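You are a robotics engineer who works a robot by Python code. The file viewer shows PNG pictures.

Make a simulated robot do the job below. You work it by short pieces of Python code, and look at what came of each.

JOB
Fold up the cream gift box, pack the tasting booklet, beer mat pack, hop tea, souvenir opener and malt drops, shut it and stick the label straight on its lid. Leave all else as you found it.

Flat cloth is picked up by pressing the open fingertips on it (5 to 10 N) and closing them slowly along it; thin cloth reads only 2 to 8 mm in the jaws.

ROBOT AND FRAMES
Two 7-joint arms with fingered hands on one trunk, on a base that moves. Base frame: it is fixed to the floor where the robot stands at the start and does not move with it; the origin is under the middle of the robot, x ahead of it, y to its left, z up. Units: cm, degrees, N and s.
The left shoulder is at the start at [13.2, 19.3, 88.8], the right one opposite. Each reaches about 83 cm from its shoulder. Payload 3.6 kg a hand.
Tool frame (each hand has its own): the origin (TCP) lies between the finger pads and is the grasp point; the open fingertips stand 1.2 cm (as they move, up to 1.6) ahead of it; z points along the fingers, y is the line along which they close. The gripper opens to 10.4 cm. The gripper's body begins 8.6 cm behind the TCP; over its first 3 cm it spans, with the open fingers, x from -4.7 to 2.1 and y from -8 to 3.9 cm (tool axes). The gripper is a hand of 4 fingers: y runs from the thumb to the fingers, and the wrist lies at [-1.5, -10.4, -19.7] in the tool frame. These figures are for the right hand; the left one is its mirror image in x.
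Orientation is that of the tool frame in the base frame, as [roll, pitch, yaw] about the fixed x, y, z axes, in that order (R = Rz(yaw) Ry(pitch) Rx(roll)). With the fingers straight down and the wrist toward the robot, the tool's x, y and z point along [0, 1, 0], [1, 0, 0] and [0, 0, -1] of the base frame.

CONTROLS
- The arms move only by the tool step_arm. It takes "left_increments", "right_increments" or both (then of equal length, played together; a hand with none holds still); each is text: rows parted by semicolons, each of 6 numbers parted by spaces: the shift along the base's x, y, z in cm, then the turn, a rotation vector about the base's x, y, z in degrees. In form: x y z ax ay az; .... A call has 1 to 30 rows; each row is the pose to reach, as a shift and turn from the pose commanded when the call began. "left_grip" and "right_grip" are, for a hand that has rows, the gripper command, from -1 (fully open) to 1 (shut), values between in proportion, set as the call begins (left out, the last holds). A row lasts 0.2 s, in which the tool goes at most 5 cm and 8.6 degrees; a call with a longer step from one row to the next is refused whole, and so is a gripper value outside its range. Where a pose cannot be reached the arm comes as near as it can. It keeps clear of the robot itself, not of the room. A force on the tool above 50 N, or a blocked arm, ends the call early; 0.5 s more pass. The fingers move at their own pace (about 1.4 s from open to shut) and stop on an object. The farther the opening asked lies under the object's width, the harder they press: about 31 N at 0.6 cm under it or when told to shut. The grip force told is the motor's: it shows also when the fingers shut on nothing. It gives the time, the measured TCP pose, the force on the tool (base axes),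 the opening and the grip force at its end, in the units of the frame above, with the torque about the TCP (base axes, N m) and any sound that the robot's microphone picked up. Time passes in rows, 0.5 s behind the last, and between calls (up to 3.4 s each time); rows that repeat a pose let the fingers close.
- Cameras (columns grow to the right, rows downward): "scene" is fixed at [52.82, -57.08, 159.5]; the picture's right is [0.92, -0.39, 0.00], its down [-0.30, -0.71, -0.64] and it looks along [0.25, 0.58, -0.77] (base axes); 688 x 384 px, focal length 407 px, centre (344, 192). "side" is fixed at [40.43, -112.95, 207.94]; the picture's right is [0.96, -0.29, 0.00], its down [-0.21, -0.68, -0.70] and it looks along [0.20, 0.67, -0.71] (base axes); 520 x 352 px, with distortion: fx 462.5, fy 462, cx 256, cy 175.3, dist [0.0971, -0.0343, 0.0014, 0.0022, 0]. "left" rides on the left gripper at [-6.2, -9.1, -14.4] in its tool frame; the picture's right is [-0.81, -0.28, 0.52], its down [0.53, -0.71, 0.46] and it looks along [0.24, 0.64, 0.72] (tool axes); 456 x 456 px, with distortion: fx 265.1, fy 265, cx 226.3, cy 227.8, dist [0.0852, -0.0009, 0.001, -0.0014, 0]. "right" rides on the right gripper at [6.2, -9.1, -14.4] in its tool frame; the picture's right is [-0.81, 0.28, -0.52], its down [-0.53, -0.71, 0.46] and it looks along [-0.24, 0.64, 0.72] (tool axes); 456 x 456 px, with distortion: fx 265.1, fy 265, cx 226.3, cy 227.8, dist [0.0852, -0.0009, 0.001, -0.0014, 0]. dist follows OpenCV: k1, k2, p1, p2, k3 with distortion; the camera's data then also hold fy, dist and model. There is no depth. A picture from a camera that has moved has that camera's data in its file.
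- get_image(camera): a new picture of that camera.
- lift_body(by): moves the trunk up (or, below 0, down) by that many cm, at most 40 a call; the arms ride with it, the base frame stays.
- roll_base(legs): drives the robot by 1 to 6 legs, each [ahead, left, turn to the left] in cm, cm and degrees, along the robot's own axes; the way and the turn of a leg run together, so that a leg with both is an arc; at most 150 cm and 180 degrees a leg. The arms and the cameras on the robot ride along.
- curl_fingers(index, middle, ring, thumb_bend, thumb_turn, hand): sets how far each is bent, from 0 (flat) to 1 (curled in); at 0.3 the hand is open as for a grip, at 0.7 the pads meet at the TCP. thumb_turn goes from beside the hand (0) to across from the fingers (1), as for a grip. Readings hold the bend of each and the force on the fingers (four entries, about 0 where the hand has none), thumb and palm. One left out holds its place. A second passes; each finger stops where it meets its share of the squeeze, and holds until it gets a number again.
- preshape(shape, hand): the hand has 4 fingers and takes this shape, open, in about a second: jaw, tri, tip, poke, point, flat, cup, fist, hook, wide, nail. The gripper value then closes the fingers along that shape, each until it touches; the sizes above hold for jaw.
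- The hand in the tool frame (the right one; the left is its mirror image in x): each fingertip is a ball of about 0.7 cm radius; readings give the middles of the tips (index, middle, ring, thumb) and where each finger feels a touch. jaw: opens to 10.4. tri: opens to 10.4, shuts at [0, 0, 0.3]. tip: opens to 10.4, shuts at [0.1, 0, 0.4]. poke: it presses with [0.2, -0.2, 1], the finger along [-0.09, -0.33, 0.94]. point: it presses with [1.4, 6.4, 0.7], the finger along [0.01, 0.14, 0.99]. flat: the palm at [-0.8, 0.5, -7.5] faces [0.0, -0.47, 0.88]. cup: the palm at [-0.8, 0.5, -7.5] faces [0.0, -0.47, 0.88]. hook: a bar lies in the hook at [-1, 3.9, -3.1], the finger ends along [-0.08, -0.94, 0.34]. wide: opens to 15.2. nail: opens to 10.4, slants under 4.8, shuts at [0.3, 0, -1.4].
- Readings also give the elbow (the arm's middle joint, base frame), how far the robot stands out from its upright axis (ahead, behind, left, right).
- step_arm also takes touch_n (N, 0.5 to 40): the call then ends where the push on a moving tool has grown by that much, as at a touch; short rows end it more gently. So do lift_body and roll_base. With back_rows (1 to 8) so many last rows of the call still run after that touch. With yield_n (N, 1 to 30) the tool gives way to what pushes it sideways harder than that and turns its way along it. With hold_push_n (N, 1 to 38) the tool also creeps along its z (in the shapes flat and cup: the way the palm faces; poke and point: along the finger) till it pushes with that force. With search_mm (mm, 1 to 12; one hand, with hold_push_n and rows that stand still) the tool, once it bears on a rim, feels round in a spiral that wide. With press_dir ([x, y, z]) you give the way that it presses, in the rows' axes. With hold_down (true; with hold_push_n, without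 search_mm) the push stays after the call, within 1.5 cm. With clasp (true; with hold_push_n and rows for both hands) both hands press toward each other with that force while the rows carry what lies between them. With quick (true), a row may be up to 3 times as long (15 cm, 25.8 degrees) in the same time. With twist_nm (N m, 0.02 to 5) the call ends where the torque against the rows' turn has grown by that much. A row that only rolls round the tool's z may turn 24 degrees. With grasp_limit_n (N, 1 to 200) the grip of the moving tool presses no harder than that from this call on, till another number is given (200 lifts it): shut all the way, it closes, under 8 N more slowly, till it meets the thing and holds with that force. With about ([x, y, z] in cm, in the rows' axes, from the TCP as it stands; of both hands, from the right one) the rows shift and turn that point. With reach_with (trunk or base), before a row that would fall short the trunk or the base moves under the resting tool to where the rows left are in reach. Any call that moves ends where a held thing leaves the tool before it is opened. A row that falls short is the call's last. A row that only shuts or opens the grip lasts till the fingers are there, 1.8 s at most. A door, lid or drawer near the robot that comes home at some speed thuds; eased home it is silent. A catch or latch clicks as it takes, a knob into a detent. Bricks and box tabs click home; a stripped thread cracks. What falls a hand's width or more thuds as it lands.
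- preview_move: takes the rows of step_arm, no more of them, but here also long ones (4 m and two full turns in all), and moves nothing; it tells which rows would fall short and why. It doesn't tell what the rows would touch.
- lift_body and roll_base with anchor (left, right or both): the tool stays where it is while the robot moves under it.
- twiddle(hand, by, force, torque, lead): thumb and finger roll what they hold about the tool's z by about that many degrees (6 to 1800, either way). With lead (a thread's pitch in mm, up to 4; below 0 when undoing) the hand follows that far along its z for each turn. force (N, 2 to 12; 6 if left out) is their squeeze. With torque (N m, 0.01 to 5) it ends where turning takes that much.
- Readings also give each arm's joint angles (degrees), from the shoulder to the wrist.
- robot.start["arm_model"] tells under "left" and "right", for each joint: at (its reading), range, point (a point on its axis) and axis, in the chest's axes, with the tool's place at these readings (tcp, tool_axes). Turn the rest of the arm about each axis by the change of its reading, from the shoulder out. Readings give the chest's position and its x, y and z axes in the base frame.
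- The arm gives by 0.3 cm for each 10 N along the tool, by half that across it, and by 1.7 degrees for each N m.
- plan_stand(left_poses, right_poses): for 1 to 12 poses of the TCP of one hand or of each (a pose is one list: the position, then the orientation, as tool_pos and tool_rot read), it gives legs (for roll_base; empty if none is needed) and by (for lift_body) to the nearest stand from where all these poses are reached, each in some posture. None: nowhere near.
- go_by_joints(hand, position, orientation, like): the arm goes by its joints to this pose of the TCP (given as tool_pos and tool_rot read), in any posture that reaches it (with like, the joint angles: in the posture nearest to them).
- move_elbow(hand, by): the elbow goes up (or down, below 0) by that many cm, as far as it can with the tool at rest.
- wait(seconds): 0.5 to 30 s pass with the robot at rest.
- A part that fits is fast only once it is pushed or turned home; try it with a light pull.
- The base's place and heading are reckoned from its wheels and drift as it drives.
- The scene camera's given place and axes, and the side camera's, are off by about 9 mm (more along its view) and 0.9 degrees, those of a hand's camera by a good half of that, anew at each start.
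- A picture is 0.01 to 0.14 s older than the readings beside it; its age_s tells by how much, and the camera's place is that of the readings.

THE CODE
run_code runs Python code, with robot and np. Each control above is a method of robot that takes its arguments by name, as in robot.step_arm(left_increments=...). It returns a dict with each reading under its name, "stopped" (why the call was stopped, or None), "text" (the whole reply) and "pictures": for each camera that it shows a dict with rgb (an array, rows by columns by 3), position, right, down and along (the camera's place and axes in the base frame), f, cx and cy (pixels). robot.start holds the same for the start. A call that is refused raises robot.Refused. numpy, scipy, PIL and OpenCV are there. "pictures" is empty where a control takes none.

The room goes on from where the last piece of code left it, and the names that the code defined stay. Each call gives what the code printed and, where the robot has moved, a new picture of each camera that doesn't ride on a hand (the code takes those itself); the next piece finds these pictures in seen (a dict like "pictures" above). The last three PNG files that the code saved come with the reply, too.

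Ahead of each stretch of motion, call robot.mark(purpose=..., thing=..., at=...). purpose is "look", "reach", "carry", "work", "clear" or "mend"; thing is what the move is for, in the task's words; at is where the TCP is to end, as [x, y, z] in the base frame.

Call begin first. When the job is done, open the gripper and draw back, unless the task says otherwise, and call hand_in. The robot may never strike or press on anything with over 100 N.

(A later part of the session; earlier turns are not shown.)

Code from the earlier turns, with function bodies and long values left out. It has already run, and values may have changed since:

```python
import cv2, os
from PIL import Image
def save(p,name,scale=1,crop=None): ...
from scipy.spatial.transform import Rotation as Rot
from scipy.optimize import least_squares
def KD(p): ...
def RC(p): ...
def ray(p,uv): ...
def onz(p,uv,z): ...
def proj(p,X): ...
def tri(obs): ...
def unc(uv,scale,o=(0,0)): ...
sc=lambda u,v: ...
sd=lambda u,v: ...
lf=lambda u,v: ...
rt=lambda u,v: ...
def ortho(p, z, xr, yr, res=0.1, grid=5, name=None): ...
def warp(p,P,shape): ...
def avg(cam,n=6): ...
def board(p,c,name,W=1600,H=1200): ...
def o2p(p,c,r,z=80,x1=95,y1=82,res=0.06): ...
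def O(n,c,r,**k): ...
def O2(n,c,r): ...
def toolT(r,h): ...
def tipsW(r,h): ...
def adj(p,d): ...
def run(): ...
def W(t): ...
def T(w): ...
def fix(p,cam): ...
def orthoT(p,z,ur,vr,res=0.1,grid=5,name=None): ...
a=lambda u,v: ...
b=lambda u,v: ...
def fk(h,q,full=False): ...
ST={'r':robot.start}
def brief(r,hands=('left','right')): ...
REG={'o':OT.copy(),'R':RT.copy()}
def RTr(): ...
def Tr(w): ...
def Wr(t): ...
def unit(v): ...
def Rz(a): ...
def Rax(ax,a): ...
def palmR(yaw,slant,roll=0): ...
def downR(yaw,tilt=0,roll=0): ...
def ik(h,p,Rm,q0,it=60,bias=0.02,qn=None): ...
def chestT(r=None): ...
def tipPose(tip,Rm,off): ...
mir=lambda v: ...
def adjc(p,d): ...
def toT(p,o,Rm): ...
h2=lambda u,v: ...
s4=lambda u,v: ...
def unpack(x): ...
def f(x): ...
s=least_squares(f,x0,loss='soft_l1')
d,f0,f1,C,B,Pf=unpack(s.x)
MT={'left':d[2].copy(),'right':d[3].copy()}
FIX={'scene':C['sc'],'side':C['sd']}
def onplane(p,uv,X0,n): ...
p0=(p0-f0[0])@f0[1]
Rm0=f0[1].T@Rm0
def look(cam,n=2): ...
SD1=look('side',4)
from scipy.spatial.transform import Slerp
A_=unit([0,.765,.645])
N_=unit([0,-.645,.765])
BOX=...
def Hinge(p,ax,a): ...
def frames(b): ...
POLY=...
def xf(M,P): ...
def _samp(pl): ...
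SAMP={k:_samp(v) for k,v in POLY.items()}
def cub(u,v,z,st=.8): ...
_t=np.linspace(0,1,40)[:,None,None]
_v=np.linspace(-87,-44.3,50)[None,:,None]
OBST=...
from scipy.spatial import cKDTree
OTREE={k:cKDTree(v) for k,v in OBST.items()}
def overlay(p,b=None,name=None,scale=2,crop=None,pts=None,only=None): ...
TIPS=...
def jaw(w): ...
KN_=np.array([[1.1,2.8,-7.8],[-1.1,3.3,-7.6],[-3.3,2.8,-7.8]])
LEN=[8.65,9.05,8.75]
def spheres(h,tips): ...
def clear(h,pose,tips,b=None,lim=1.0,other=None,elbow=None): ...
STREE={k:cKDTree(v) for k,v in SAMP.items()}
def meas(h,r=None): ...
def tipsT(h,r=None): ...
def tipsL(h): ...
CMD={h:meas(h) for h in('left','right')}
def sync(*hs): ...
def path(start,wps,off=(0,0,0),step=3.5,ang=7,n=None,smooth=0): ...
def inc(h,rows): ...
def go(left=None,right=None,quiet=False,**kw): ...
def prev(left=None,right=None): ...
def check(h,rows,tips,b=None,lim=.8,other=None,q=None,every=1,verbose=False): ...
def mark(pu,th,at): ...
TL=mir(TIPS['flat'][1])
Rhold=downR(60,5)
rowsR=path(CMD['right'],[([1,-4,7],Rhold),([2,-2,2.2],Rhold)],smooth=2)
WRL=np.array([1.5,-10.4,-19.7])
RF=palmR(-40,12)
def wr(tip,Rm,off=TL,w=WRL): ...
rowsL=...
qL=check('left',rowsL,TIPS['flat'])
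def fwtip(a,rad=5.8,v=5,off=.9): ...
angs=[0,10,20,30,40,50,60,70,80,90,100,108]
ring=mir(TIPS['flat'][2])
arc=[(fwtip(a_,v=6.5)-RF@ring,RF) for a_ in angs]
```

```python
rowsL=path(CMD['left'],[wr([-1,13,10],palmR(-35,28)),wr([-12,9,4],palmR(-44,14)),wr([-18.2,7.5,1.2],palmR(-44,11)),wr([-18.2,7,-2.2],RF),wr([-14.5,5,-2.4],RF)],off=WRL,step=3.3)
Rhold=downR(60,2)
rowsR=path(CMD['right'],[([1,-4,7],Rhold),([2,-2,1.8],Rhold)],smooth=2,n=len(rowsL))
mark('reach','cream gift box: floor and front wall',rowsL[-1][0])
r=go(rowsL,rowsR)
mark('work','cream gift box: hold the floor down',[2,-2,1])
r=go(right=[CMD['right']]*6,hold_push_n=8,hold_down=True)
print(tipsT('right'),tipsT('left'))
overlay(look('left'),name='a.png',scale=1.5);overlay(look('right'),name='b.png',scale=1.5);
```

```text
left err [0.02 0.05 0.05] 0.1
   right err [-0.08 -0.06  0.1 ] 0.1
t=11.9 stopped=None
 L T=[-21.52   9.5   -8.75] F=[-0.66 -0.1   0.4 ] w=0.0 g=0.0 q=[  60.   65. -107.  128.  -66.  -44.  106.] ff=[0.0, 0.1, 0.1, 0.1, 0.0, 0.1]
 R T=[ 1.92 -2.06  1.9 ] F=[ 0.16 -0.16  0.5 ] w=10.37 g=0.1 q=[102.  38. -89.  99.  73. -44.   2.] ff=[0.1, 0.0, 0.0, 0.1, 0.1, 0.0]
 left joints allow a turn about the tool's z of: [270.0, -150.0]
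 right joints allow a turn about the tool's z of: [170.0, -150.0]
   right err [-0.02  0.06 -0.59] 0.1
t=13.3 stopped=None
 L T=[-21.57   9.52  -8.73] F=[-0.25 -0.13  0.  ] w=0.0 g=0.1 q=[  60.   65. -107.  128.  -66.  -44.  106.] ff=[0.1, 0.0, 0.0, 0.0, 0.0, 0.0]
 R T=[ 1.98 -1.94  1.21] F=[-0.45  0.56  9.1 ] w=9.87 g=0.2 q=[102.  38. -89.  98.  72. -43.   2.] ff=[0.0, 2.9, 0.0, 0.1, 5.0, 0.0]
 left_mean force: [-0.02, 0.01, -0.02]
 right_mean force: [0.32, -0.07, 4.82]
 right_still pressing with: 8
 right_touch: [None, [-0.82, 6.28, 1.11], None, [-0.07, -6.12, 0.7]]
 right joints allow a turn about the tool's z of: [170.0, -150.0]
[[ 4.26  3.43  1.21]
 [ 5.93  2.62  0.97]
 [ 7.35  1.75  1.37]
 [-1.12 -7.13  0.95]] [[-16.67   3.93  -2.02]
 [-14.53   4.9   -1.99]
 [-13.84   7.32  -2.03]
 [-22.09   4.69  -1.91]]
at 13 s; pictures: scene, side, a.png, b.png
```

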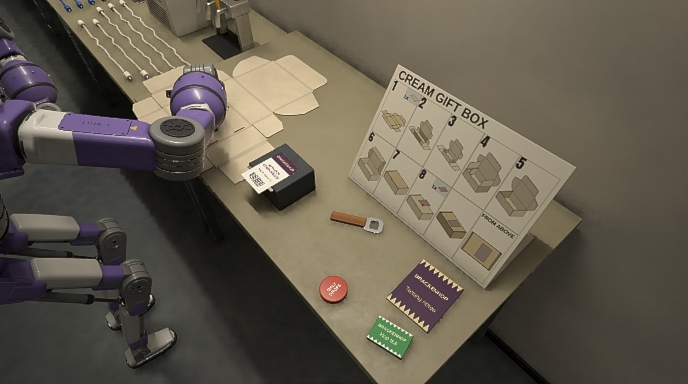

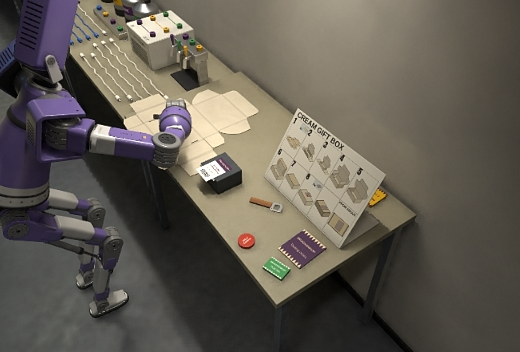

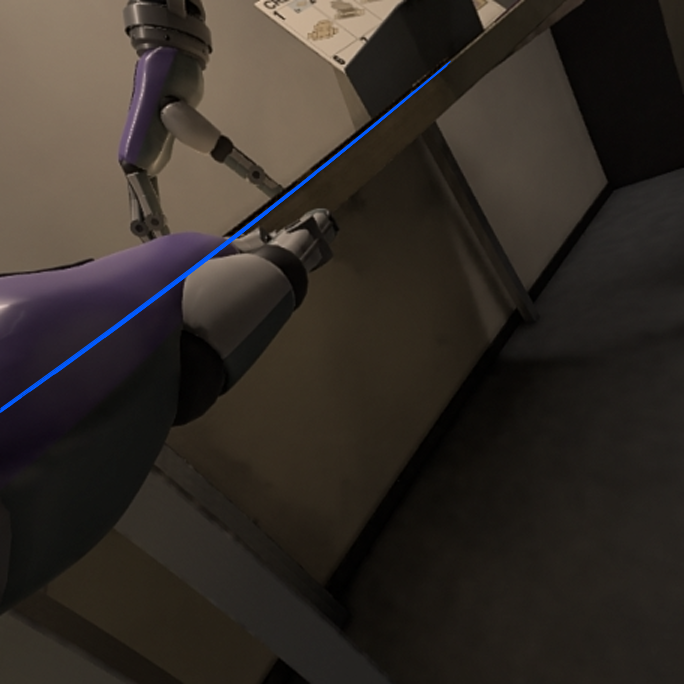

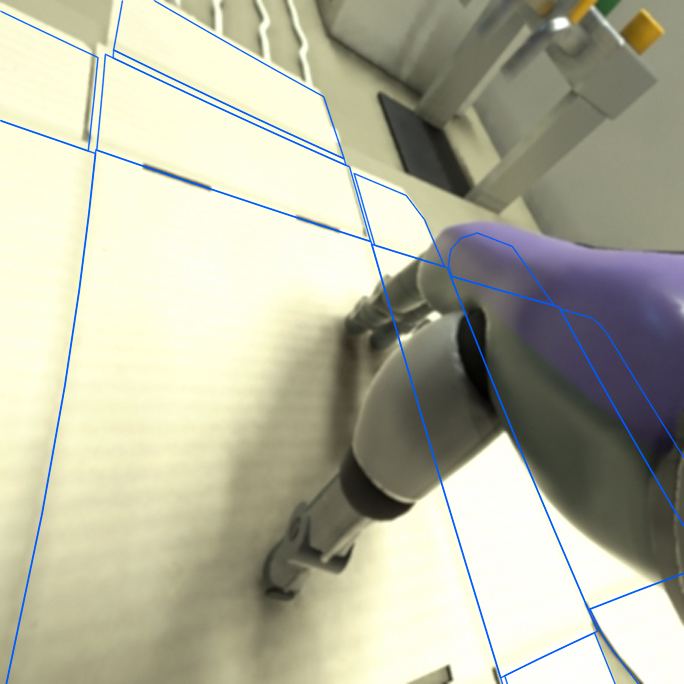

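```python
R2=avg('right',2);h15=lambda u,v:unc((u,v),1.5)
OB2=[('slotF',1,h15(177,177)),('slotB',1,h15(318,223))]
f_old=f
def f2(x):
    d,f0,f1,C,B,Pf=unpack(x);c=toT(adjc(R2,d[3]),*f1)
    return np.r_[f_old(x),(x[26]-80.27)/.04,np.ravel([(proj(c,[B[n][0],sg*B[n][1],0])[0]-uv)/1.0 for n,sg,uv in OB2])]
s=least_squares(f2,s.x,loss='soft_l1');d,f0,f1,C,B,Pf=unpack(s.x)
print(d,s.x[24:31],np.sqrt(np.mean(s.fun**2)),s.fun[-5:]);print(B)
MT={'left':d[2].copy(),'right':d[3].copy()};FIX={'scene':C['sc'],'side':C['sd']}
REG['o'],REG['R']=f1;sync()
ring=mir(TIPS['flat'][2])
angs=[0,10,20,30,40,50,60,70,80,90,100,108,108]
arc=[(fwtip(a_,v=7,off=.9+(.5 if a_==0 else .2 if a_==10 else 0))-RF@ring,RF) for a_ in angs]
mark('work','cream gift box: fold up the front wall',arc[-1][0])
r=go(arc);print(tipsT('left'))
overlay(look('left'),dict(BOX,front=108),name='a.png',scale=1.5);overlay(look('right'),dict(BOX,front=108),name='b.png',scale=1.5);
```

```text
[[-1.33  0.24 -1.58 -0.08  0.03  0.42]
 [-0.1   0.13  0.03  0.03  0.22 -0.13]
 [-0.24  0.04 -0.21 -0.15  0.57 -0.09]
 [ 0.47  0.2   0.19  0.5  -0.79  0.09]] [50.26 44.18 80.27 17.88 50.37 44.05 17.63] 0.7692499285290993 [0.01 0.45 1.12 0.83 1.1 ]
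{'baseB': array([ 8.07, 11.97]), 'baseF': array([-8.07, 11.99]), 'slotB': array([ 4.17, 11.5 ]), 'slotF': array([-4.24, 11.45]), 'tipB': array([ 7.35, 28.15]), 'tipF': array([-7.24, 28.15]), 'earBo': array([ 8.41, 19.17]), 'earFo': array([-8.33, 19.14]), 'earFc': array([-13.82,  19.28]), 'earFc2': array([-15.12,  16.89]), 'fwTop': array([-15.63,  11.95]), 'lidH': array([15.9 , 11.09]), 'lidT': array([30.95, 10.78]), 'flap': array([27.82, 17.8 ])}
   left err [-0.08 -0.01 -0.02] 0.2
t=16.3 stopped=None
 L T=[-14.99   9.28  -0.5 ] F=[ 0.45 -0.25  1.4 ] w=0.0 g=0.0 q=[  78.   71. -104.  140.  -39.  -39.   92.] ff=[0.0, 0.0, 0.0, 0.0, 0.0, 0.1]
 R T=[ 2.34 -1.88  0.95] F=[0.44 2.69 6.7 ] w=9.52 g=0.1 q=[102.  38. -89.  98.  73. -44.   2.] ff=[0.0, 0.7, 0.0, 0.0, 6.2, 0.0]
 right_still pressing with: 8
 right_touch: [None, [-0.86, 6.05, 1.24], None, [-0.15, -6.24, 0.77]]
 left joints allow a turn about the tool's z of: [270.0, -30.0]
[[-10.05   3.69   6.18]
 [ -7.83   4.76   6.26]
 [ -7.08   6.99   6.33]
 [-15.47   4.43   6.31]]
at 17 s; pictures: scene, side, a.png, b.png
```

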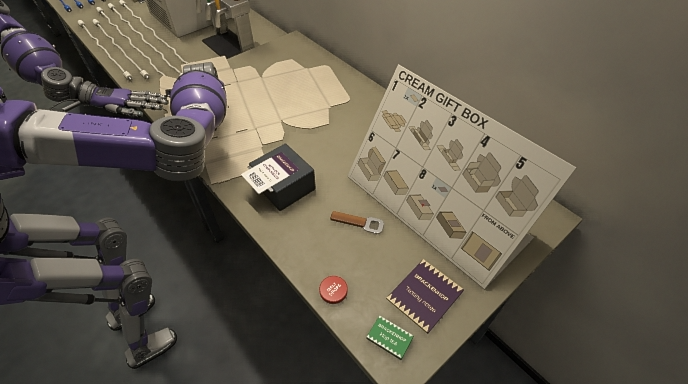

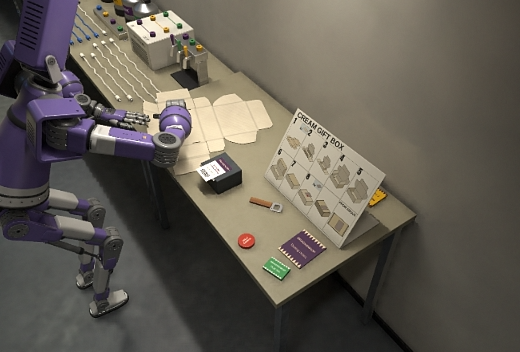

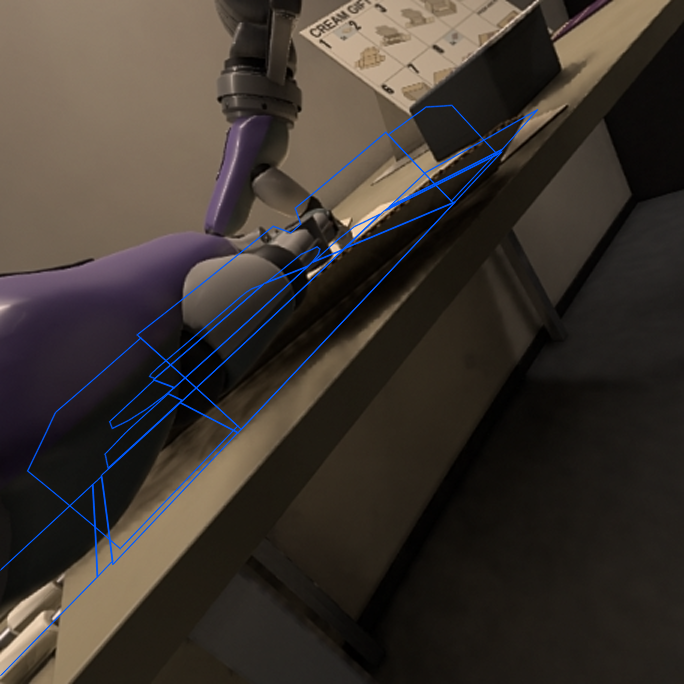

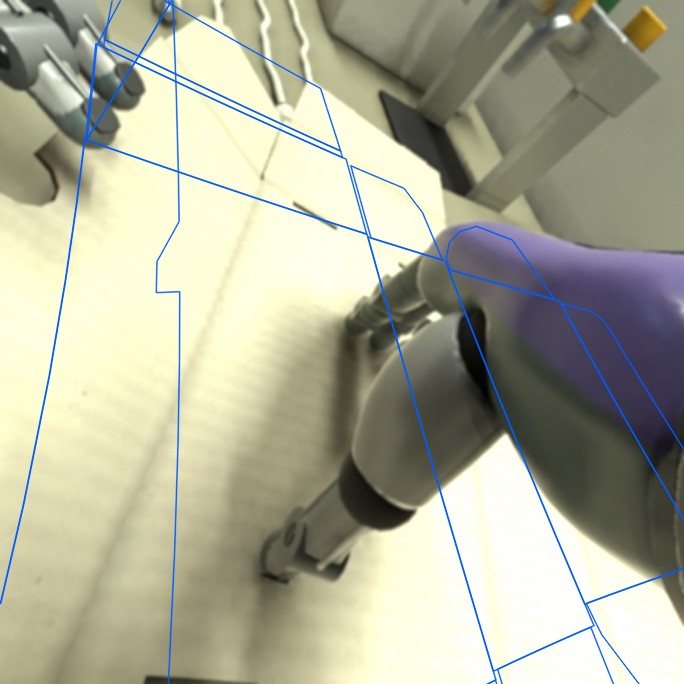

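```python
PS=look('scene');PD=look('side');PR=look('right');PL=look('left')
orthoT(PS,0,(-25,45),(-45,40),0.08,name='a.png')
save(PR,'b.png',2);save(PL,'c.png',4,(180,30,420,230))
```

```text
at 19 s; pictures: a.png, b.png, c.png
```

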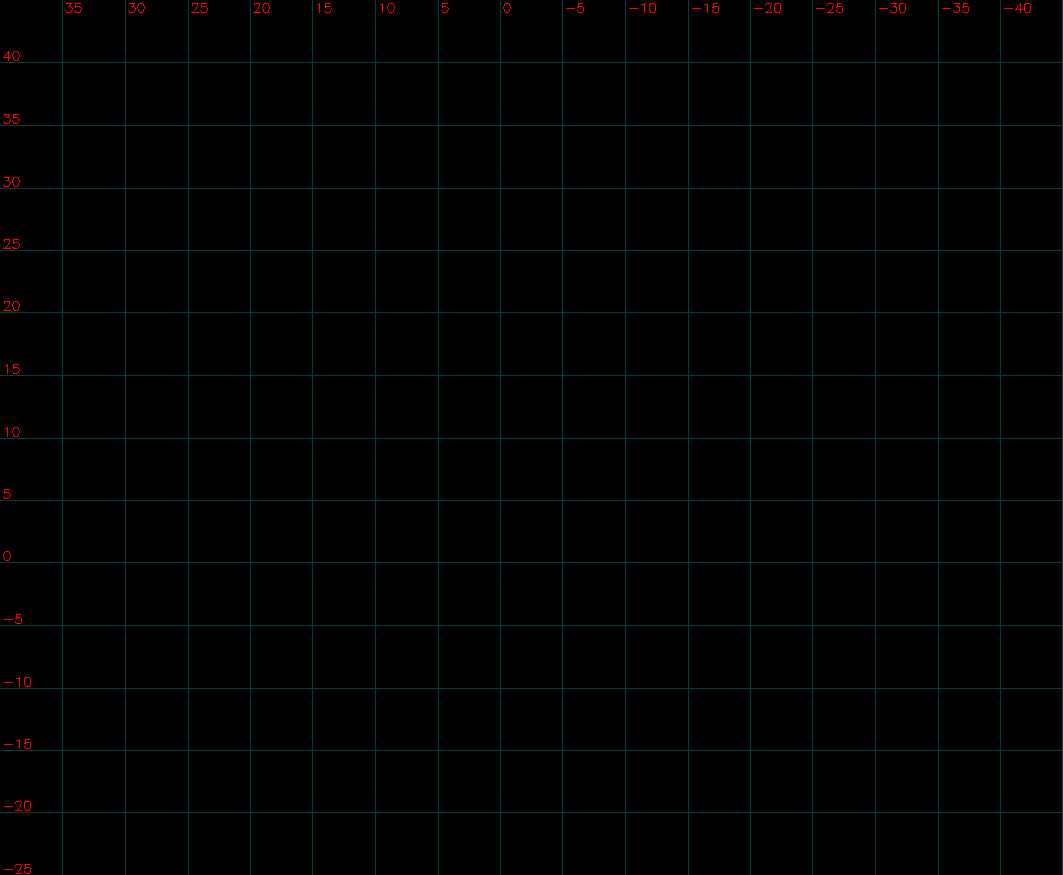

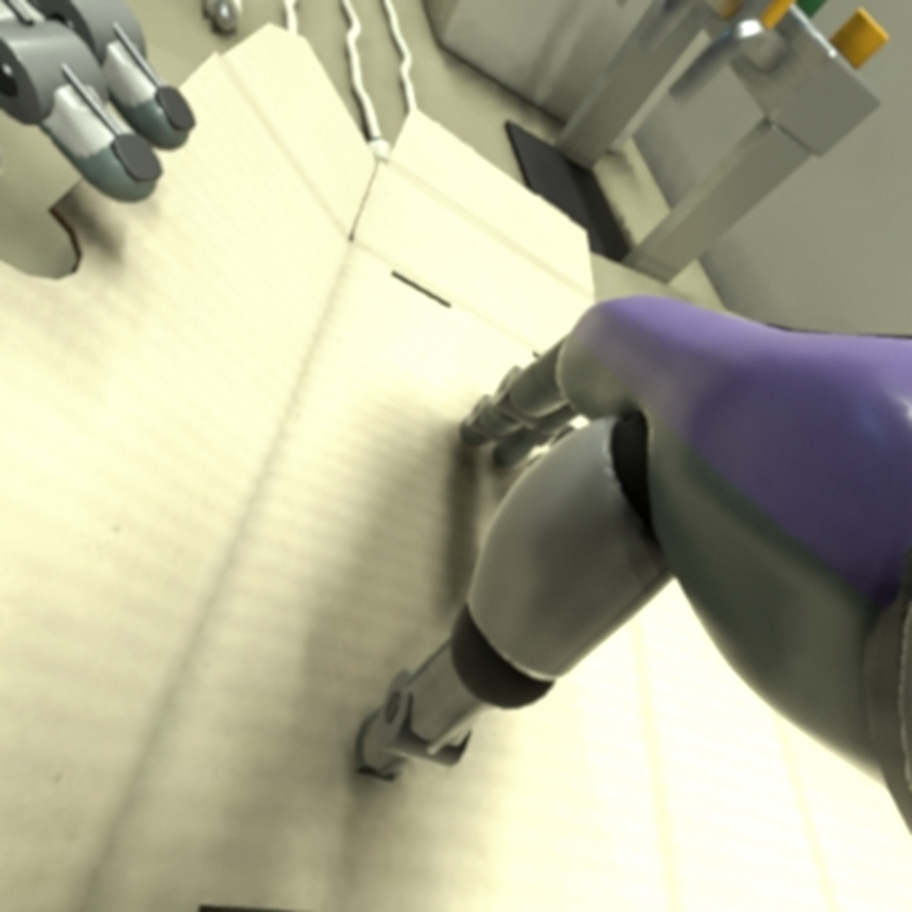

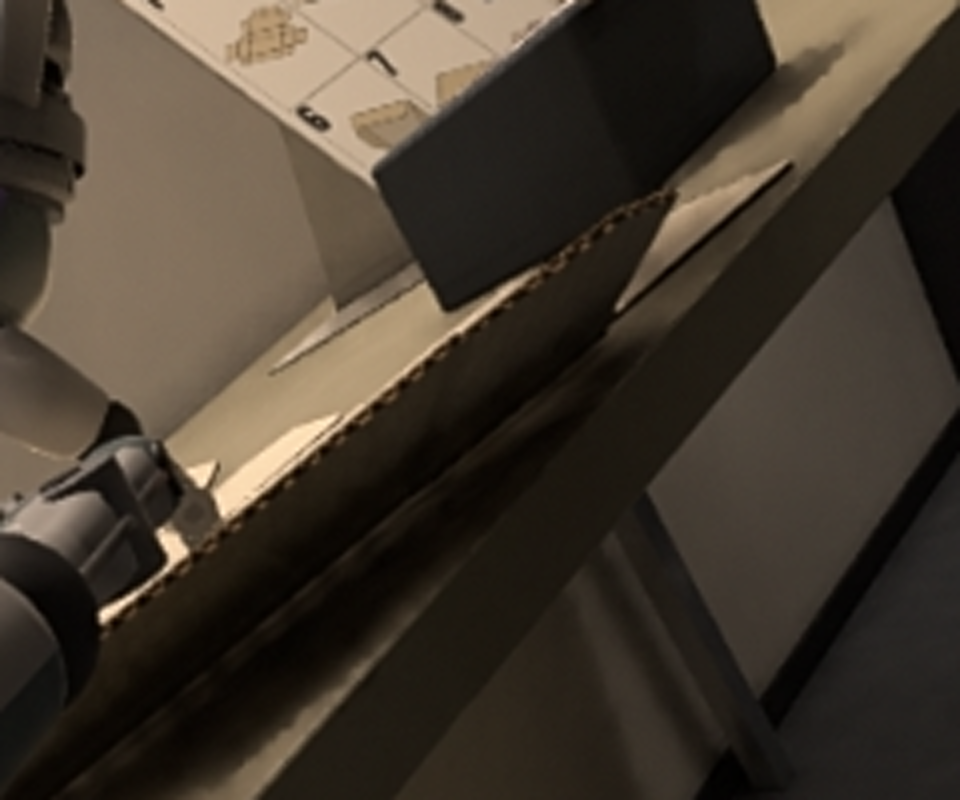

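```python
def W(t): return np.asarray(t,float)   # pictures are in the table frame from here on
def fitbox(obs,keys,b=None,prior=None):
    b=dict(b or BOX)
    def g(x):
        bb=dict(b,**dict(zip(keys,x)));F=frames(bb);r_=[]
        for p,k,uv2,px in obs:
            if len(uv2)==2 and np.ndim(uv2)==1: r_+=list(proj(p,xf(F[k],[*uv2,0]))[0]-px)
            else:
                E=proj(p,xf(F[k],np.c_[np.linspace(uv2[0],uv2[1],60),np.zeros(60)]));i=np.argmin(np.linalg.norm(E[:-1]-px,axis=1));t_=unit(E[i+1]-E[i]);r_+=[t_[0]*(E[i]-px)[1]-t_[1]*(E[i]-px)[0]]
        for k,(m,sg) in (prior or {}).items(): r_.append((bb[k]-m)/sg)
        return np.array(r_)
    s_=least_squares(g,[b[k] for k in keys],loss='soft_l1');b.update({k:float(v) for k,v in zip(keys,s_.x)})
    print({k:round(b[k],1) for k in keys},'res',s_.fun.round(1));return b
obs=[(PR,'base',(-8.1,12),h2(352,238)),(PR,'base',(-5.8,11.45),h2(393,274)),(PR,'base',(-2.65,11.45),h2(450,305)),(PR,'s2L',(-7.3,28.2),h2(413,111)),(PR,'s2L',(7.3,28.2),h2(586,230)),(PR,'front',(-15.7,11.8),h2(218,54)),(PR,'front',(-15.7,1.1),h2(50,209)),(PR,'base',(-5.8,-11.2),h2(201,907)),
(PL,'s2R',(-7.3,-28.2),unc((792,164),4,(180,30))),(PL,'earFR',(-13.9,-19.2),unc((675,192),4,(180,30))),(PL,'flapR',(28,-17.9),unc((218,462),4,(180,30)))]
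b=fitbox(obs,['u','v','yaw','front','z','pitch','roll'],dict(BOX,u=3,yaw=-20,front=30))
overlay(PS,b,'a.png',4,(110,30,380,220));overlay(PR,b,'b.png',1.5,pts=tipsT('left'));overlay(PL,b,'c.png',2,(100,0,456,300));
```

```text
{'u': 4.4, 'v': 0.1, 'yaw': -19.0, 'front': 31.2, 'z': 0.0, 'pitch': -0.4, 'roll': 0.0} res [-0.8  1.6  0.2 -0.1  0.2  0.7  1.2 -1.9  1.4  0.3 -1.3 -0.3  0.4  0.7 -1.  -0.3 -0.3 -0.9 -1.1 -0.2 -7.7  1.6]
at 19 s; pictures: a.png, b.png, c.png
```

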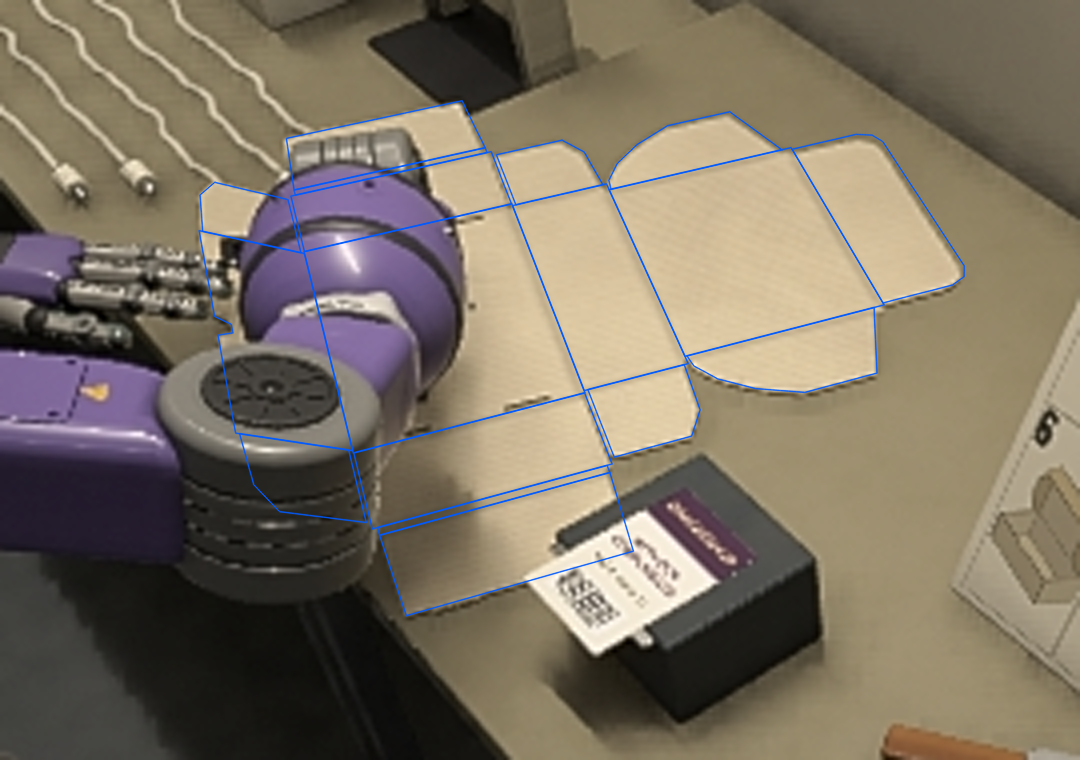

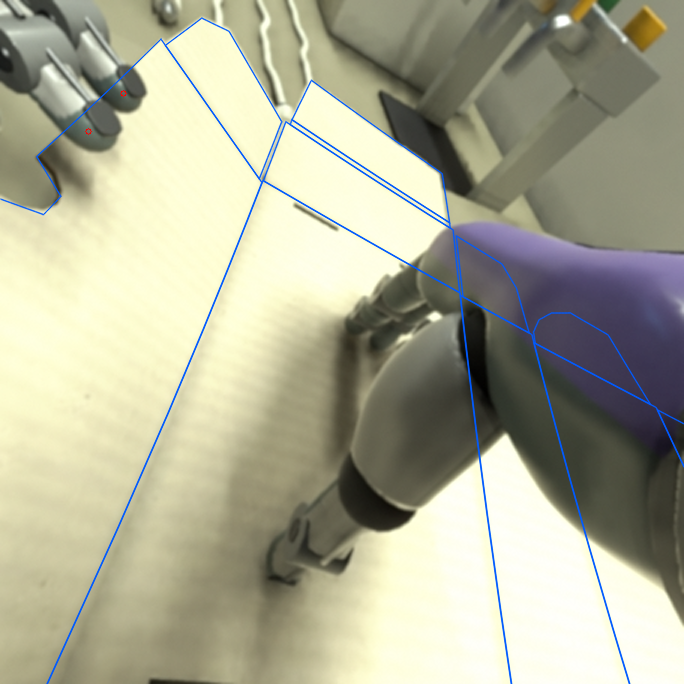

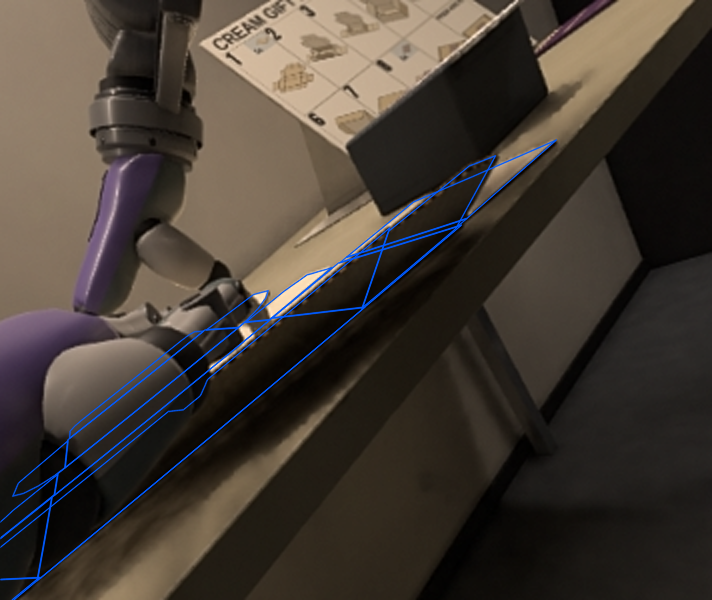

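```python
BOX.update(u=4.4,v=0.1,yaw=-19,front=31)
def BX(p,b=None): return xf(frames(b or BOX)['base'],p)[0]
def BR(Rm,b=None): return frames(b or BOX)['base'][:3,:3]@Rm
print(tipsT('right'))
mark('mend','cream gift box: hold the floor more firmly',meas('right')[0])
sync('right');p,Rm=CMD['right']
r=go(right=path(CMD['right'],[(p,downR(60,-.7))],n=3)+[(p,downR(60,-.7))]*5,hold_push_n=22,hold_down=True)
print(tipsT('right'))
RF=BR(palmR(-8,12))
def fw(a,rad=5.9,v=2.5,off=1.0): return (BX(fwtip(a,rad,v,off)),RF)
rows=path(CMD['left'],[(BX([-17,3,5.6]),RF),(BX([-17,2.5,2.3]),RF),fw(28,off=1.1)],off=TL,step=2.5,smooth=1)
q=check('left',rows,TIPS['flat'],lim=.5)
angs=[38,48,58,68,78,78,78];arc=[(fw(a_)[0]-RF@TL,RF) for a_ in angs]
check('left',arc,TIPS['flat'],[dict(BOX,front=a_) for a_ in angs],q=q,lim=.5,other=(meas('right'),tipsL('right')))
print(clear('right',meas('right'),tipsL('right'),dict(BOX,front=125)))
```

```text
[[ 4.62  3.48  0.93]
 [ 6.29  2.67  0.68]
 [ 7.72  1.81  1.08]
 [-0.8  -6.71  0.65]]
   right err [0.14 0.1  0.03] 2.5
t=21.3 stopped=None
 L T=[-15.09   9.38  -0.31] F=[-0.57 -0.13  0.2 ] w=0.0 g=0.1 q=[  78.   71. -104.  140.  -39.  -39.   92.] ff=[0.0, 0.0, 0.0, 0.1, 0.1, 0.1]
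 R T=[ 2.48 -1.78  0.98] F=[-5.79 -4.67 23.4 ] w=9.38 g=0.0 q=[102.  37. -88.  98.  72. -44.   2.] ff=[0.1, 18.7, 0.0, 0.1, 4.2, 0.0]
 left_mean force: [0.09, -0.03, -0.16]
 right_mean force: [-3.95, -4.55, 22.58]
 right_still pressing with: 22
 right_touch: [None, [-0.86, 6.01, 1.2], None, [0.31, -6.28, 0.73]]
 right joints allow a turn about the tool's z of: [180.0, -110.0]
[[ 4.74  3.59  0.94]
 [ 6.32  2.73  0.73]
 [ 7.84  1.93  1.13]
 [-0.26 -6.74  0.7 ]]
    4 [-15.8   9.7  -4.6] {}  [  68.   63. -105.  136.  -47.  -57.   97.]
    0 [-15.3   9.6  -3.6] {'front': ('mid', 0.3)}  
    1 [-14.8   9.4  -2.7] {'front': ('mid', 0.3)}  
    2 [-14.1   9.2  -1.9] {'front': ('mid', 0.3)}  
    3 [-13.3   8.9  -1.3] {'front': ('mid', 0.3)}  
    4 [-12.4   8.6  -0.8] {'front': ('mid', 0.3)}  
    5 [-12.4   8.6  -0.8] {'front': ('mid', 0.3)}  
    6 [-12.4   8.6  -0.8] {'front': ('mid', 0.3)}  [  75.   62. -102.  140.  -34.  -57.   91.]
{'base': ('th', -0.0), 'front': ('thP', -0.2), 'table': ('th', 0.2)}
at 21 s; pictures: scene, side
```

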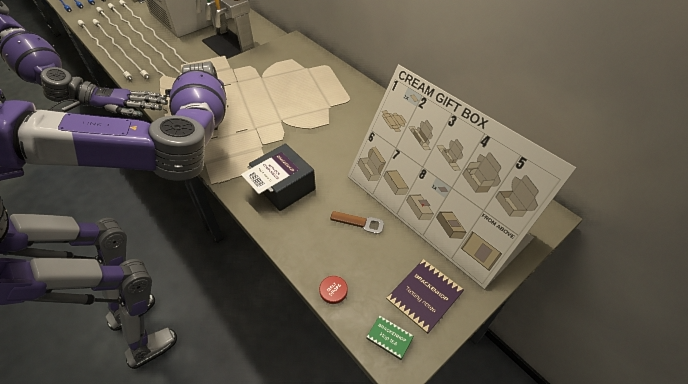

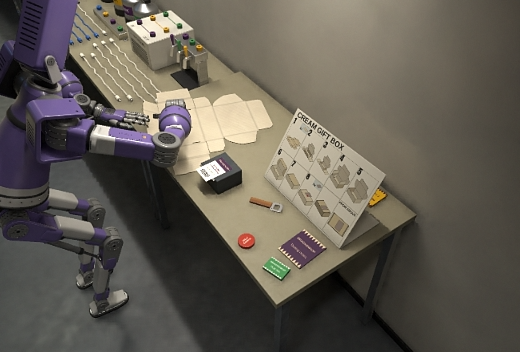

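```python
mark('work','cream gift box: fold up the front wall',arc[-1][0])
r=go(rows+arc+[arc[-1]]);print(r['left_finger forces'],tipsT('left'))
PR=look('right');overlay(PR,dict(BOX,front=78),'b.png',1.5);
```

```text
left err [-0.19 -0.1  -0.13] 0.4
t=24.5 stopped=None
 L T=[-12.61   8.48  -0.97] F=[-2.19  0.38 -2.5 ] w=0.0 g=0.1 q=[  73.   62. -101.  139.  -34.  -58.   90.] ff=[0.0, 5.3, 0.0, 0.0, 0.1, 0.0]
 R T=[ 2.5  -1.81  0.96] F=[-0.57 -2.44 20.7 ] w=9.38 g=0.1 q=[102.  36. -89.  97.  73. -44.   1.] ff=[0.0, 12.6, 0.0, 0.1, 8.1, 0.1]
 left_mean force: [-3.2, 0.57, -3.08]
 left_touch: [None, [1.37, 11.55, -2.1], None, None]
 right_mean force: [-0.62, -3.19, 21.46]
 right_still pressing with: 22
 right_touch: [None, [-0.81, 6.7, 1.06], None, [0.45, -6.26, 0.84]]
 left joints allow a turn about the tool's z of: [80.0, -120.0]
[0.0, 5.3, 0.0, 0.0, 0.1, 0.0] [[ -6.51   4.13   5.67]
 [ -4.54   5.52   5.89]
 [ -4.4    8.07   5.65]
 [-11.96   3.63   5.82]]
at 25 s; pictures: scene, side, b.png
```

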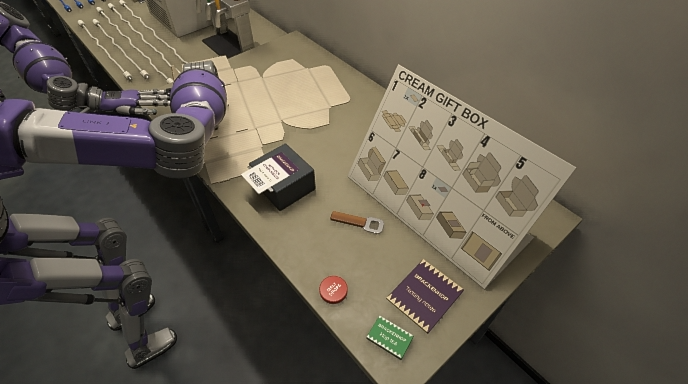

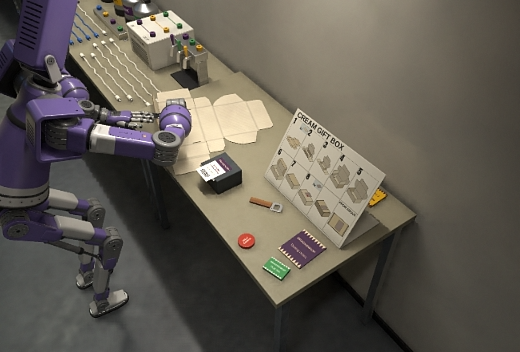

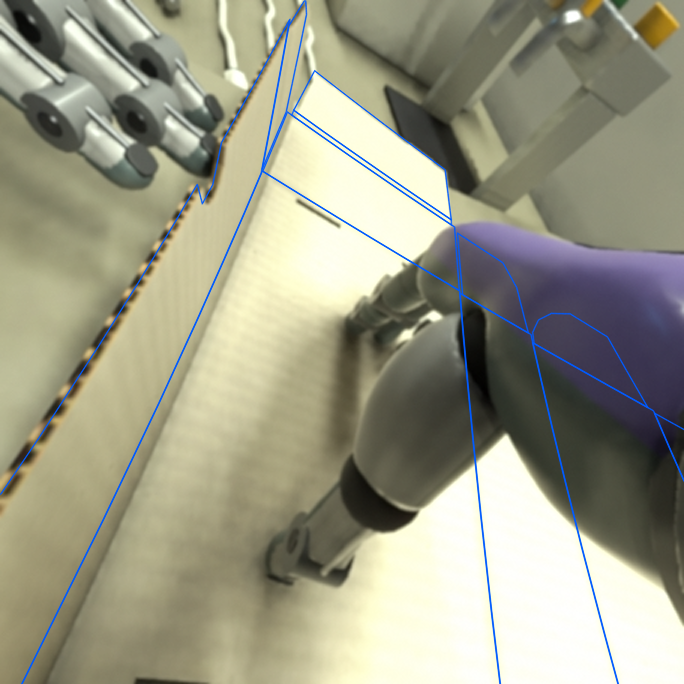

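```python
angs=[(88,5.6),(98,5.45),(108,5.3),(116,5.2),(121,5.1),(121,5.1),(121,5.1),(121,5.1)]
arc=[(fw(a_,rad=rd)[0]-RF@TL,RF) for a_,rd in angs]
r=go(arc);print(tipsT('left'))
PR=look('right');overlay(PR,dict(BOX,front=120),'a.png',1.5);
angs=[(108,5.3),(95,5.5),(82,5.7),(70,5.9)]
arc=[(fw(a_,rad=rd)[0]-RF@TL,RF) for a_,rd in angs]
mark('clear','cream gift box: front wall',arc[-1][0])
r=go(arc)
PR=look('right');overlay(PR,dict(BOX,front=85),'b.png',1.5);
```

```text
left err [-0.18 -0.15  0.13] 0.9
t=28.6 stopped=None
 L T=[-8.84  7.14 -1.38] F=[-3.08  0.56  2.4 ] w=0.0 g=0.0 q=[ 77.  57. -99. 134. -30. -55.  91.] ff=[0.0, 3.5, 0.0, 0.0, 0.0, 0.0]
 R T=[ 2.62 -1.43  0.97] F=[ 2.83  3.61 19.4 ] w=9.52 g=0.1 q=[102.  36. -89.  97.  72. -44.   2.] ff=[0.0, 14.7, 0.0, 0.1, 5.6, 0.1]
 left_mean force: [-2.91, -0.06, 3.27]
 left_touch: [None, [1.34, 11.17, -1.72], None, None]
 right_mean force: [1.57, 2.61, 20.81]
 right_still pressing with: 22
 right_touch: [None, [-0.8, 6.23, 1.1], None, [0.34, -6.5, 0.71]]
 left joints allow a turn about the tool's z of: [300.0, -120.0]
[[-2.9   2.82  5.42]
 [-1.    4.21  5.19]
 [-0.77  6.75  5.42]
 [-8.35  2.34  5.47]]
   left err [ 0.03 -0.08 -0.27] 0.2
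t=30.8 stopped=None
 L T=[-13.11   8.75  -1.47] F=[-0.07  0.76 -0.3 ] w=0.0 g=0.0 q=[  72.   62. -101.  140.  -36.  -58.   91.]
 R T=[ 2.62 -1.38  0.98] F=[ 2.33  2.72 22.3 ] w=9.59 g=0.2 q=[102.  36. -88.  97.  72. -44.   2.] ff=[0.0, 16.5, 0.0, 0.1, 5.5, 0.0]
 right_still pressing with: 22
 right_touch: [None, [-0.8, 6.15, 1.23], None, [0.32, -6.39, 0.82]]
 left joints allow a turn about the tool's z of: [80.0, -120.0]
at 31 s; pictures: scene, side, a.png, b.png
```

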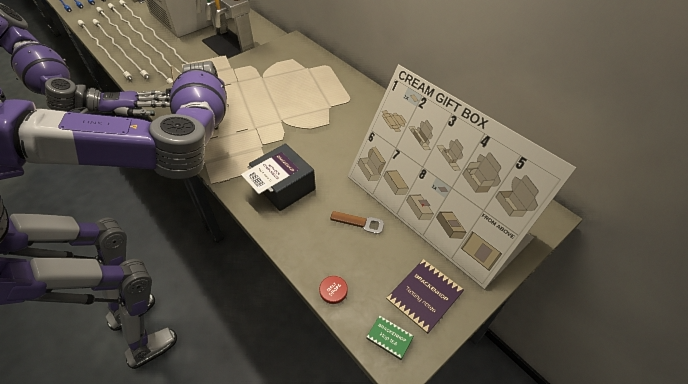

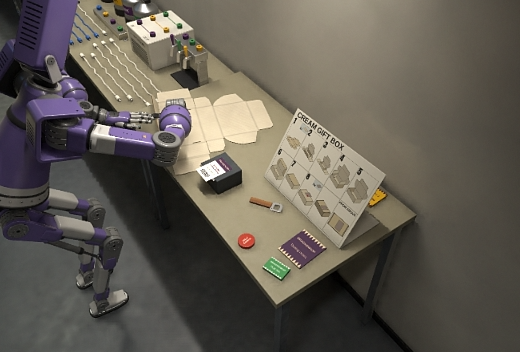

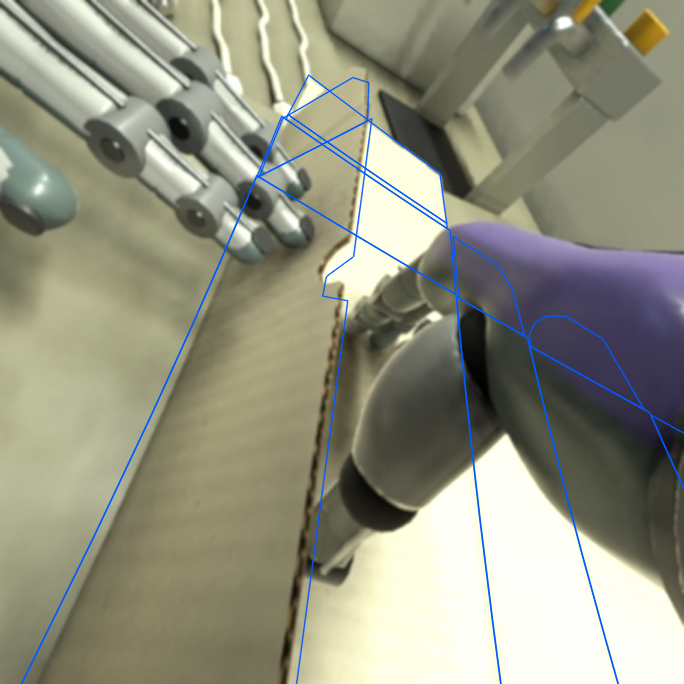

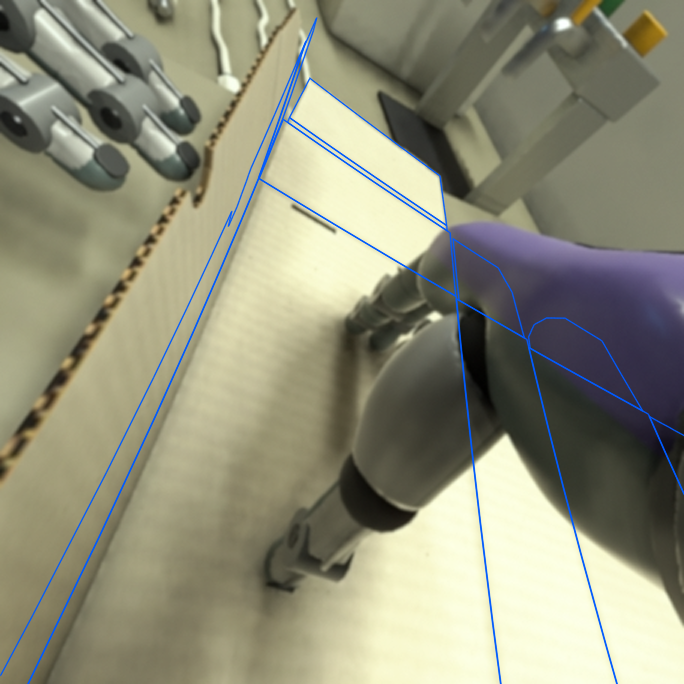

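```python
PR=look('right')
obs=[(PR,'base',(-5.8,11.45),h15(292,206)),(PR,'base',(-2.65,11.45),h15(335,231)),(PR,'s2L',(-7.3,28.2),h15(310,79)),(PR,'s2L',(7.3,28.2),h15(440,176)),(PR,'front',((-15.75,-11),(-15.75,-1)),h15(5,470)),(PR,'front',((-15.75,-11),(-15.75,-1)),h15(175,203)),(PR,'front',((-15.75,11),(-15.75,1)),h15(215,140)),(PR,'base',((-8.1,-12),(-8.1,12)),h15(50,670))]
b=fitbox(obs,['u','v','yaw','front'],dict(BOX,front=77))
BOX.update(b)
sync('right');p,Rm=CMD['right'];tp=tipsT('right');ax=unit(tp[1]-tp[3]);c=(tp[1]+tp[3])/2
Rl=Rax(ax,11);tgt=(c+Rl@(p-c),Rl@Rm);print(tgt[1][:,2])
print(clear('right',tgt,tipsL('right'),dict(BOX,front=131)))
rowsR=path(CMD['right'],[tgt],n=4)
RF=BR(palmR(-8,14))
angs=[(84,5.9),(98,5.7),(110,5.55),(120,5.4),(127,5.3),(132,5.25),(132,5.25),(132,5.25)]
arc=[(fw(a_,rad=rd)[0]-RF@TL,RF) for a_,rd in angs]
check('left',arc,TIPS['flat'],[dict(BOX,front=a_[0]) for a_ in angs],lim=.2,other=(tgt,tipsL('right')));
```

```text
{'u': 4.6, 'v': 0.0, 'yaw': -18.5, 'front': 73.8} res [ 0.5  0.2  0.5  0.4  0.2 -0.1 -0.3 -0.5  0.2  0.4  1.5 -0.3]
[-0.13  0.13 -0.98]
{'base': ('th', -0.0), 'front': ('thP', -0.2), 'table': ('th', 0.2)}
    7 [-7.8  6.9 -1.5] {}  [ 79.  56. -97. 133. -22. -56.  87.]
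at 33 s; pictures: none, as the robot has not moved
```

```python
mark('work','cream gift box: set the front wall crease',arc[-1][0])
r=go(arc,rowsR);print(tipsT('left'))
PR=look('right');overlay(PR,dict(BOX,front=130),'a.png',1.5);
angs=[(118,5.4),(104,5.6),(90,5.8),(76,5.9)]
arc=[(fw(a_,rad=rd)[0]-RF@TL,RF) for a_,rd in angs]
mark('clear','cream gift box: front wall',arc[-1][0])
r=go(arc)
PR=look('right');overlay(PR,dict(BOX,front=86),'b.png',1.5);
```

```text
left err [-0.12 -0.18  0.03] 0.5
   right err [ 0.26 -0.25  0.05] 0.5
t=35.0 stopped=None
 L T=[-7.92  6.7  -1.51] F=[-3.47  1.31  0.3 ] w=0.0 g=0.0 q=[ 78.  55. -98. 132. -24. -56.  88.] ff=[0.0, 4.0, 0.0, 0.0, 0.0, 0.0]
 R T=[ 2.92 -1.67  1.13] F=[ 4.55  2.75 22.8 ] w=9.49 g=0.1 q=[ 99.  36. -84.  89.  90. -45. -12.] ff=[0.0, 14.0, 0.0, 0.1, 8.3, 0.0]
 left_mean force: [-4.16, 0.59, 0.95]
 left_touch: [None, [1.23, 10.93, -1.57], None, None]
 right_mean force: [3.09, 3.37, 22.35]
 right_touch: [None, [-1.5, 6.2, 1.07], None, [-0.45, -6.4, 0.74]]
 left joints allow a turn about the tool's z of: [310.0, -120.0]
 right joints allow a turn about the tool's z of: [180.0, -70.0]
[[-1.69  2.31  4.98]
 [ 0.13  3.7   5.05]
 [ 0.4   6.26  4.98]
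 [-7.13  1.77  5.21]]
   left err [-0.05 -0.27 -0.06] 0.1
t=36.4 stopped=None
 L T=[-12.75   8.24  -0.68] F=[-0.47 -0.16 -0.5 ] w=0.0 g=0.1 q=[  74.   61. -100.  141.  -30.  -60.   88.]
 R T=[ 2.89 -1.68  1.15] F=[ 2.16  1.83 24.  ] w=9.5 g=0.1 q=[ 99.  36. -84.  89.  90. -45. -12.] ff=[0.0, 15.5, 0.0, 0.0, 7.9, 0.1]
 right_touch: [None, [-1.5, 6.09, 1.21], None, [-0.53, -6.44, 0.68]]
 left joints allow a turn about the tool's z of: [80.0, -120.0]
at 37 s; pictures: scene, side, a.png, b.png
```

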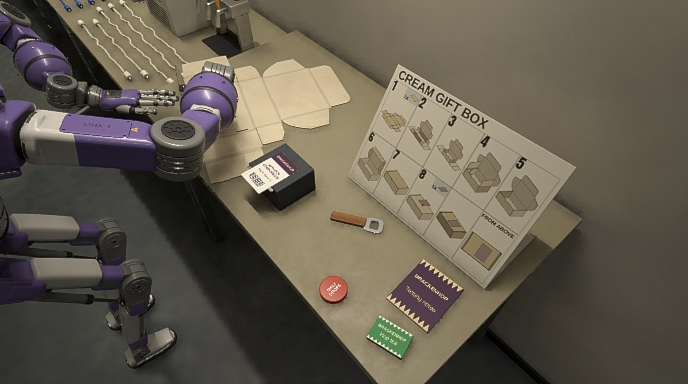

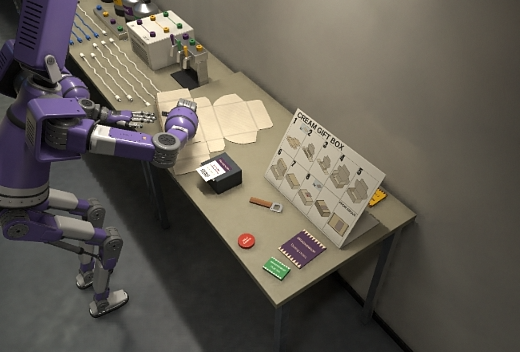

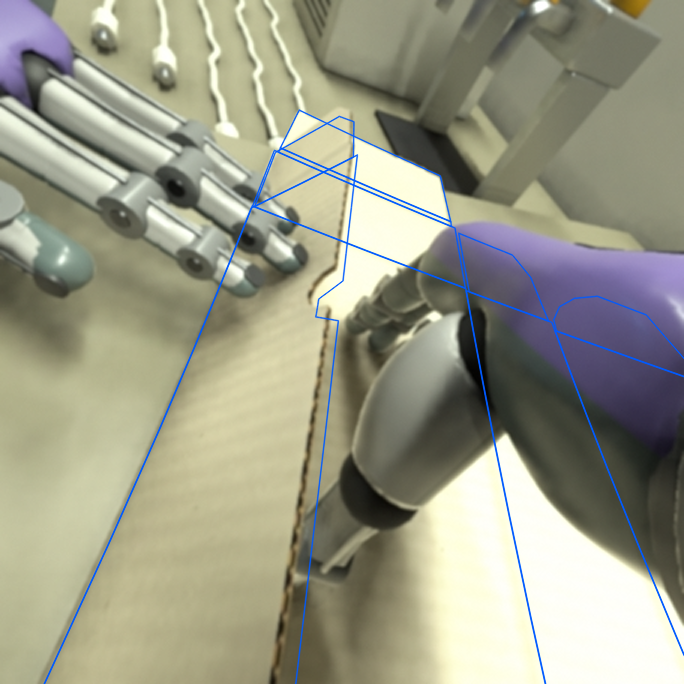

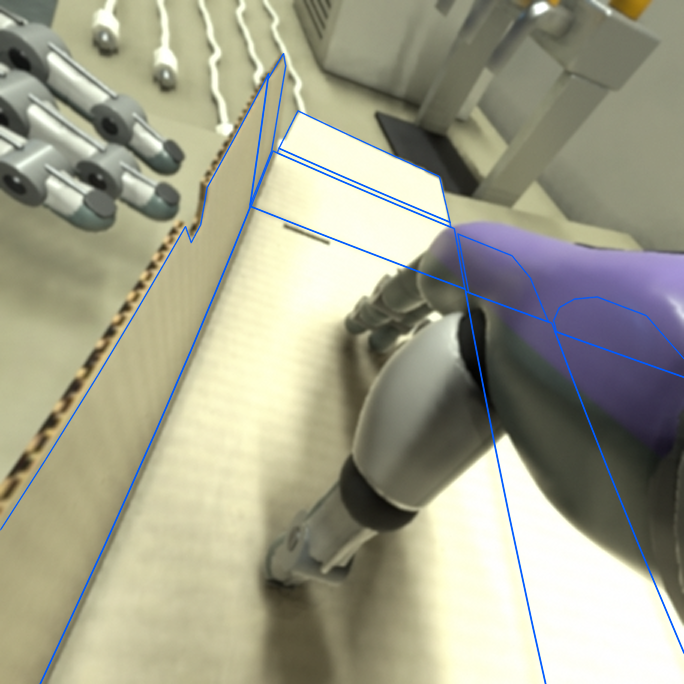

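```python
BOX.update(front=85)
def earpose(name,e,b,yaw,slant,rad=5.6,hz=2.8,off=1.0,h='left',finger=1):
    g=1 if name[-1]=='L' else -1; su=-1 if name[3]=='F' else 1
    F=frames(dict(b,**{name:e}))[name];tip=xf(F,[su*(8.13+hz),g*(11.8+rad),-off])[0]
    Rm=BR(palmR(yaw,slant),b);o=TIPS['flat'][finger];o=mir(o) if h=='left' else o
    return (tip-Rm@o,Rm)
es=[-8,2,12,22,32,42,52,62,72,82,92,102,112,120,127,132,132]
yw=lambda e:np.interp(e,[-8,132],[-12,-118])
arc=[earpose('earFL',e,BOX,yw(e),45) for e in es]
rows=path(CMD['left'],[(BX([-12,10,4.5]),BR(palmR(-10,30))),(arc[0][0]+arc[0][1]@TL+BR(np.eye(3))@[-.8,0,0],arc[0][1])],off=TL,smooth=1)
q=check('left',rows,TIPS['flat'],lim=.5)
q=check('left',arc,TIPS['flat'],[dict(BOX,earFL=max(e,0)) for e in es],q=q,lim=.25,other=(meas('right'),tipsL('right')))
print(len(rows),len(arc),max(np.degrees(Rot.from_matrix(a_[1]@b_[1].T).magnitude()) for a_,b_ in zip(arc[1:],arc)),clear('right',meas('right'),tipsL('right'),dict(BOX,earFL=132)))
```

```text
4 [-9.9 24.1  1.8] {}  [ 108.   81. -101.  131.   56.  -45.   31.]
    13 [10.3 19.3  2.4] {} IK 0.6 [ 111.   16.  -94.   22.  121.  -96. -123.]
    14 [10.6 18.2  2.4] {} IK 1.2 [ 111.   15.  -95.   22.  120.  -97. -126.]
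    15 [10.8 17.5  2.3] {} IK 1.6 [ 112.   13.  -95.   22.  119.  -98. -128.]
    16 [10.8 17.5  2.3] {} IK 1.6 [ 112.   13.  -95.   22.  119.  -98. -128.]
5 17 7.571428571428584 {'base': ('th', 0.1), 'table': ('mid', 0.3)}
at 37 s; pictures: none, as the robot has not moved
```

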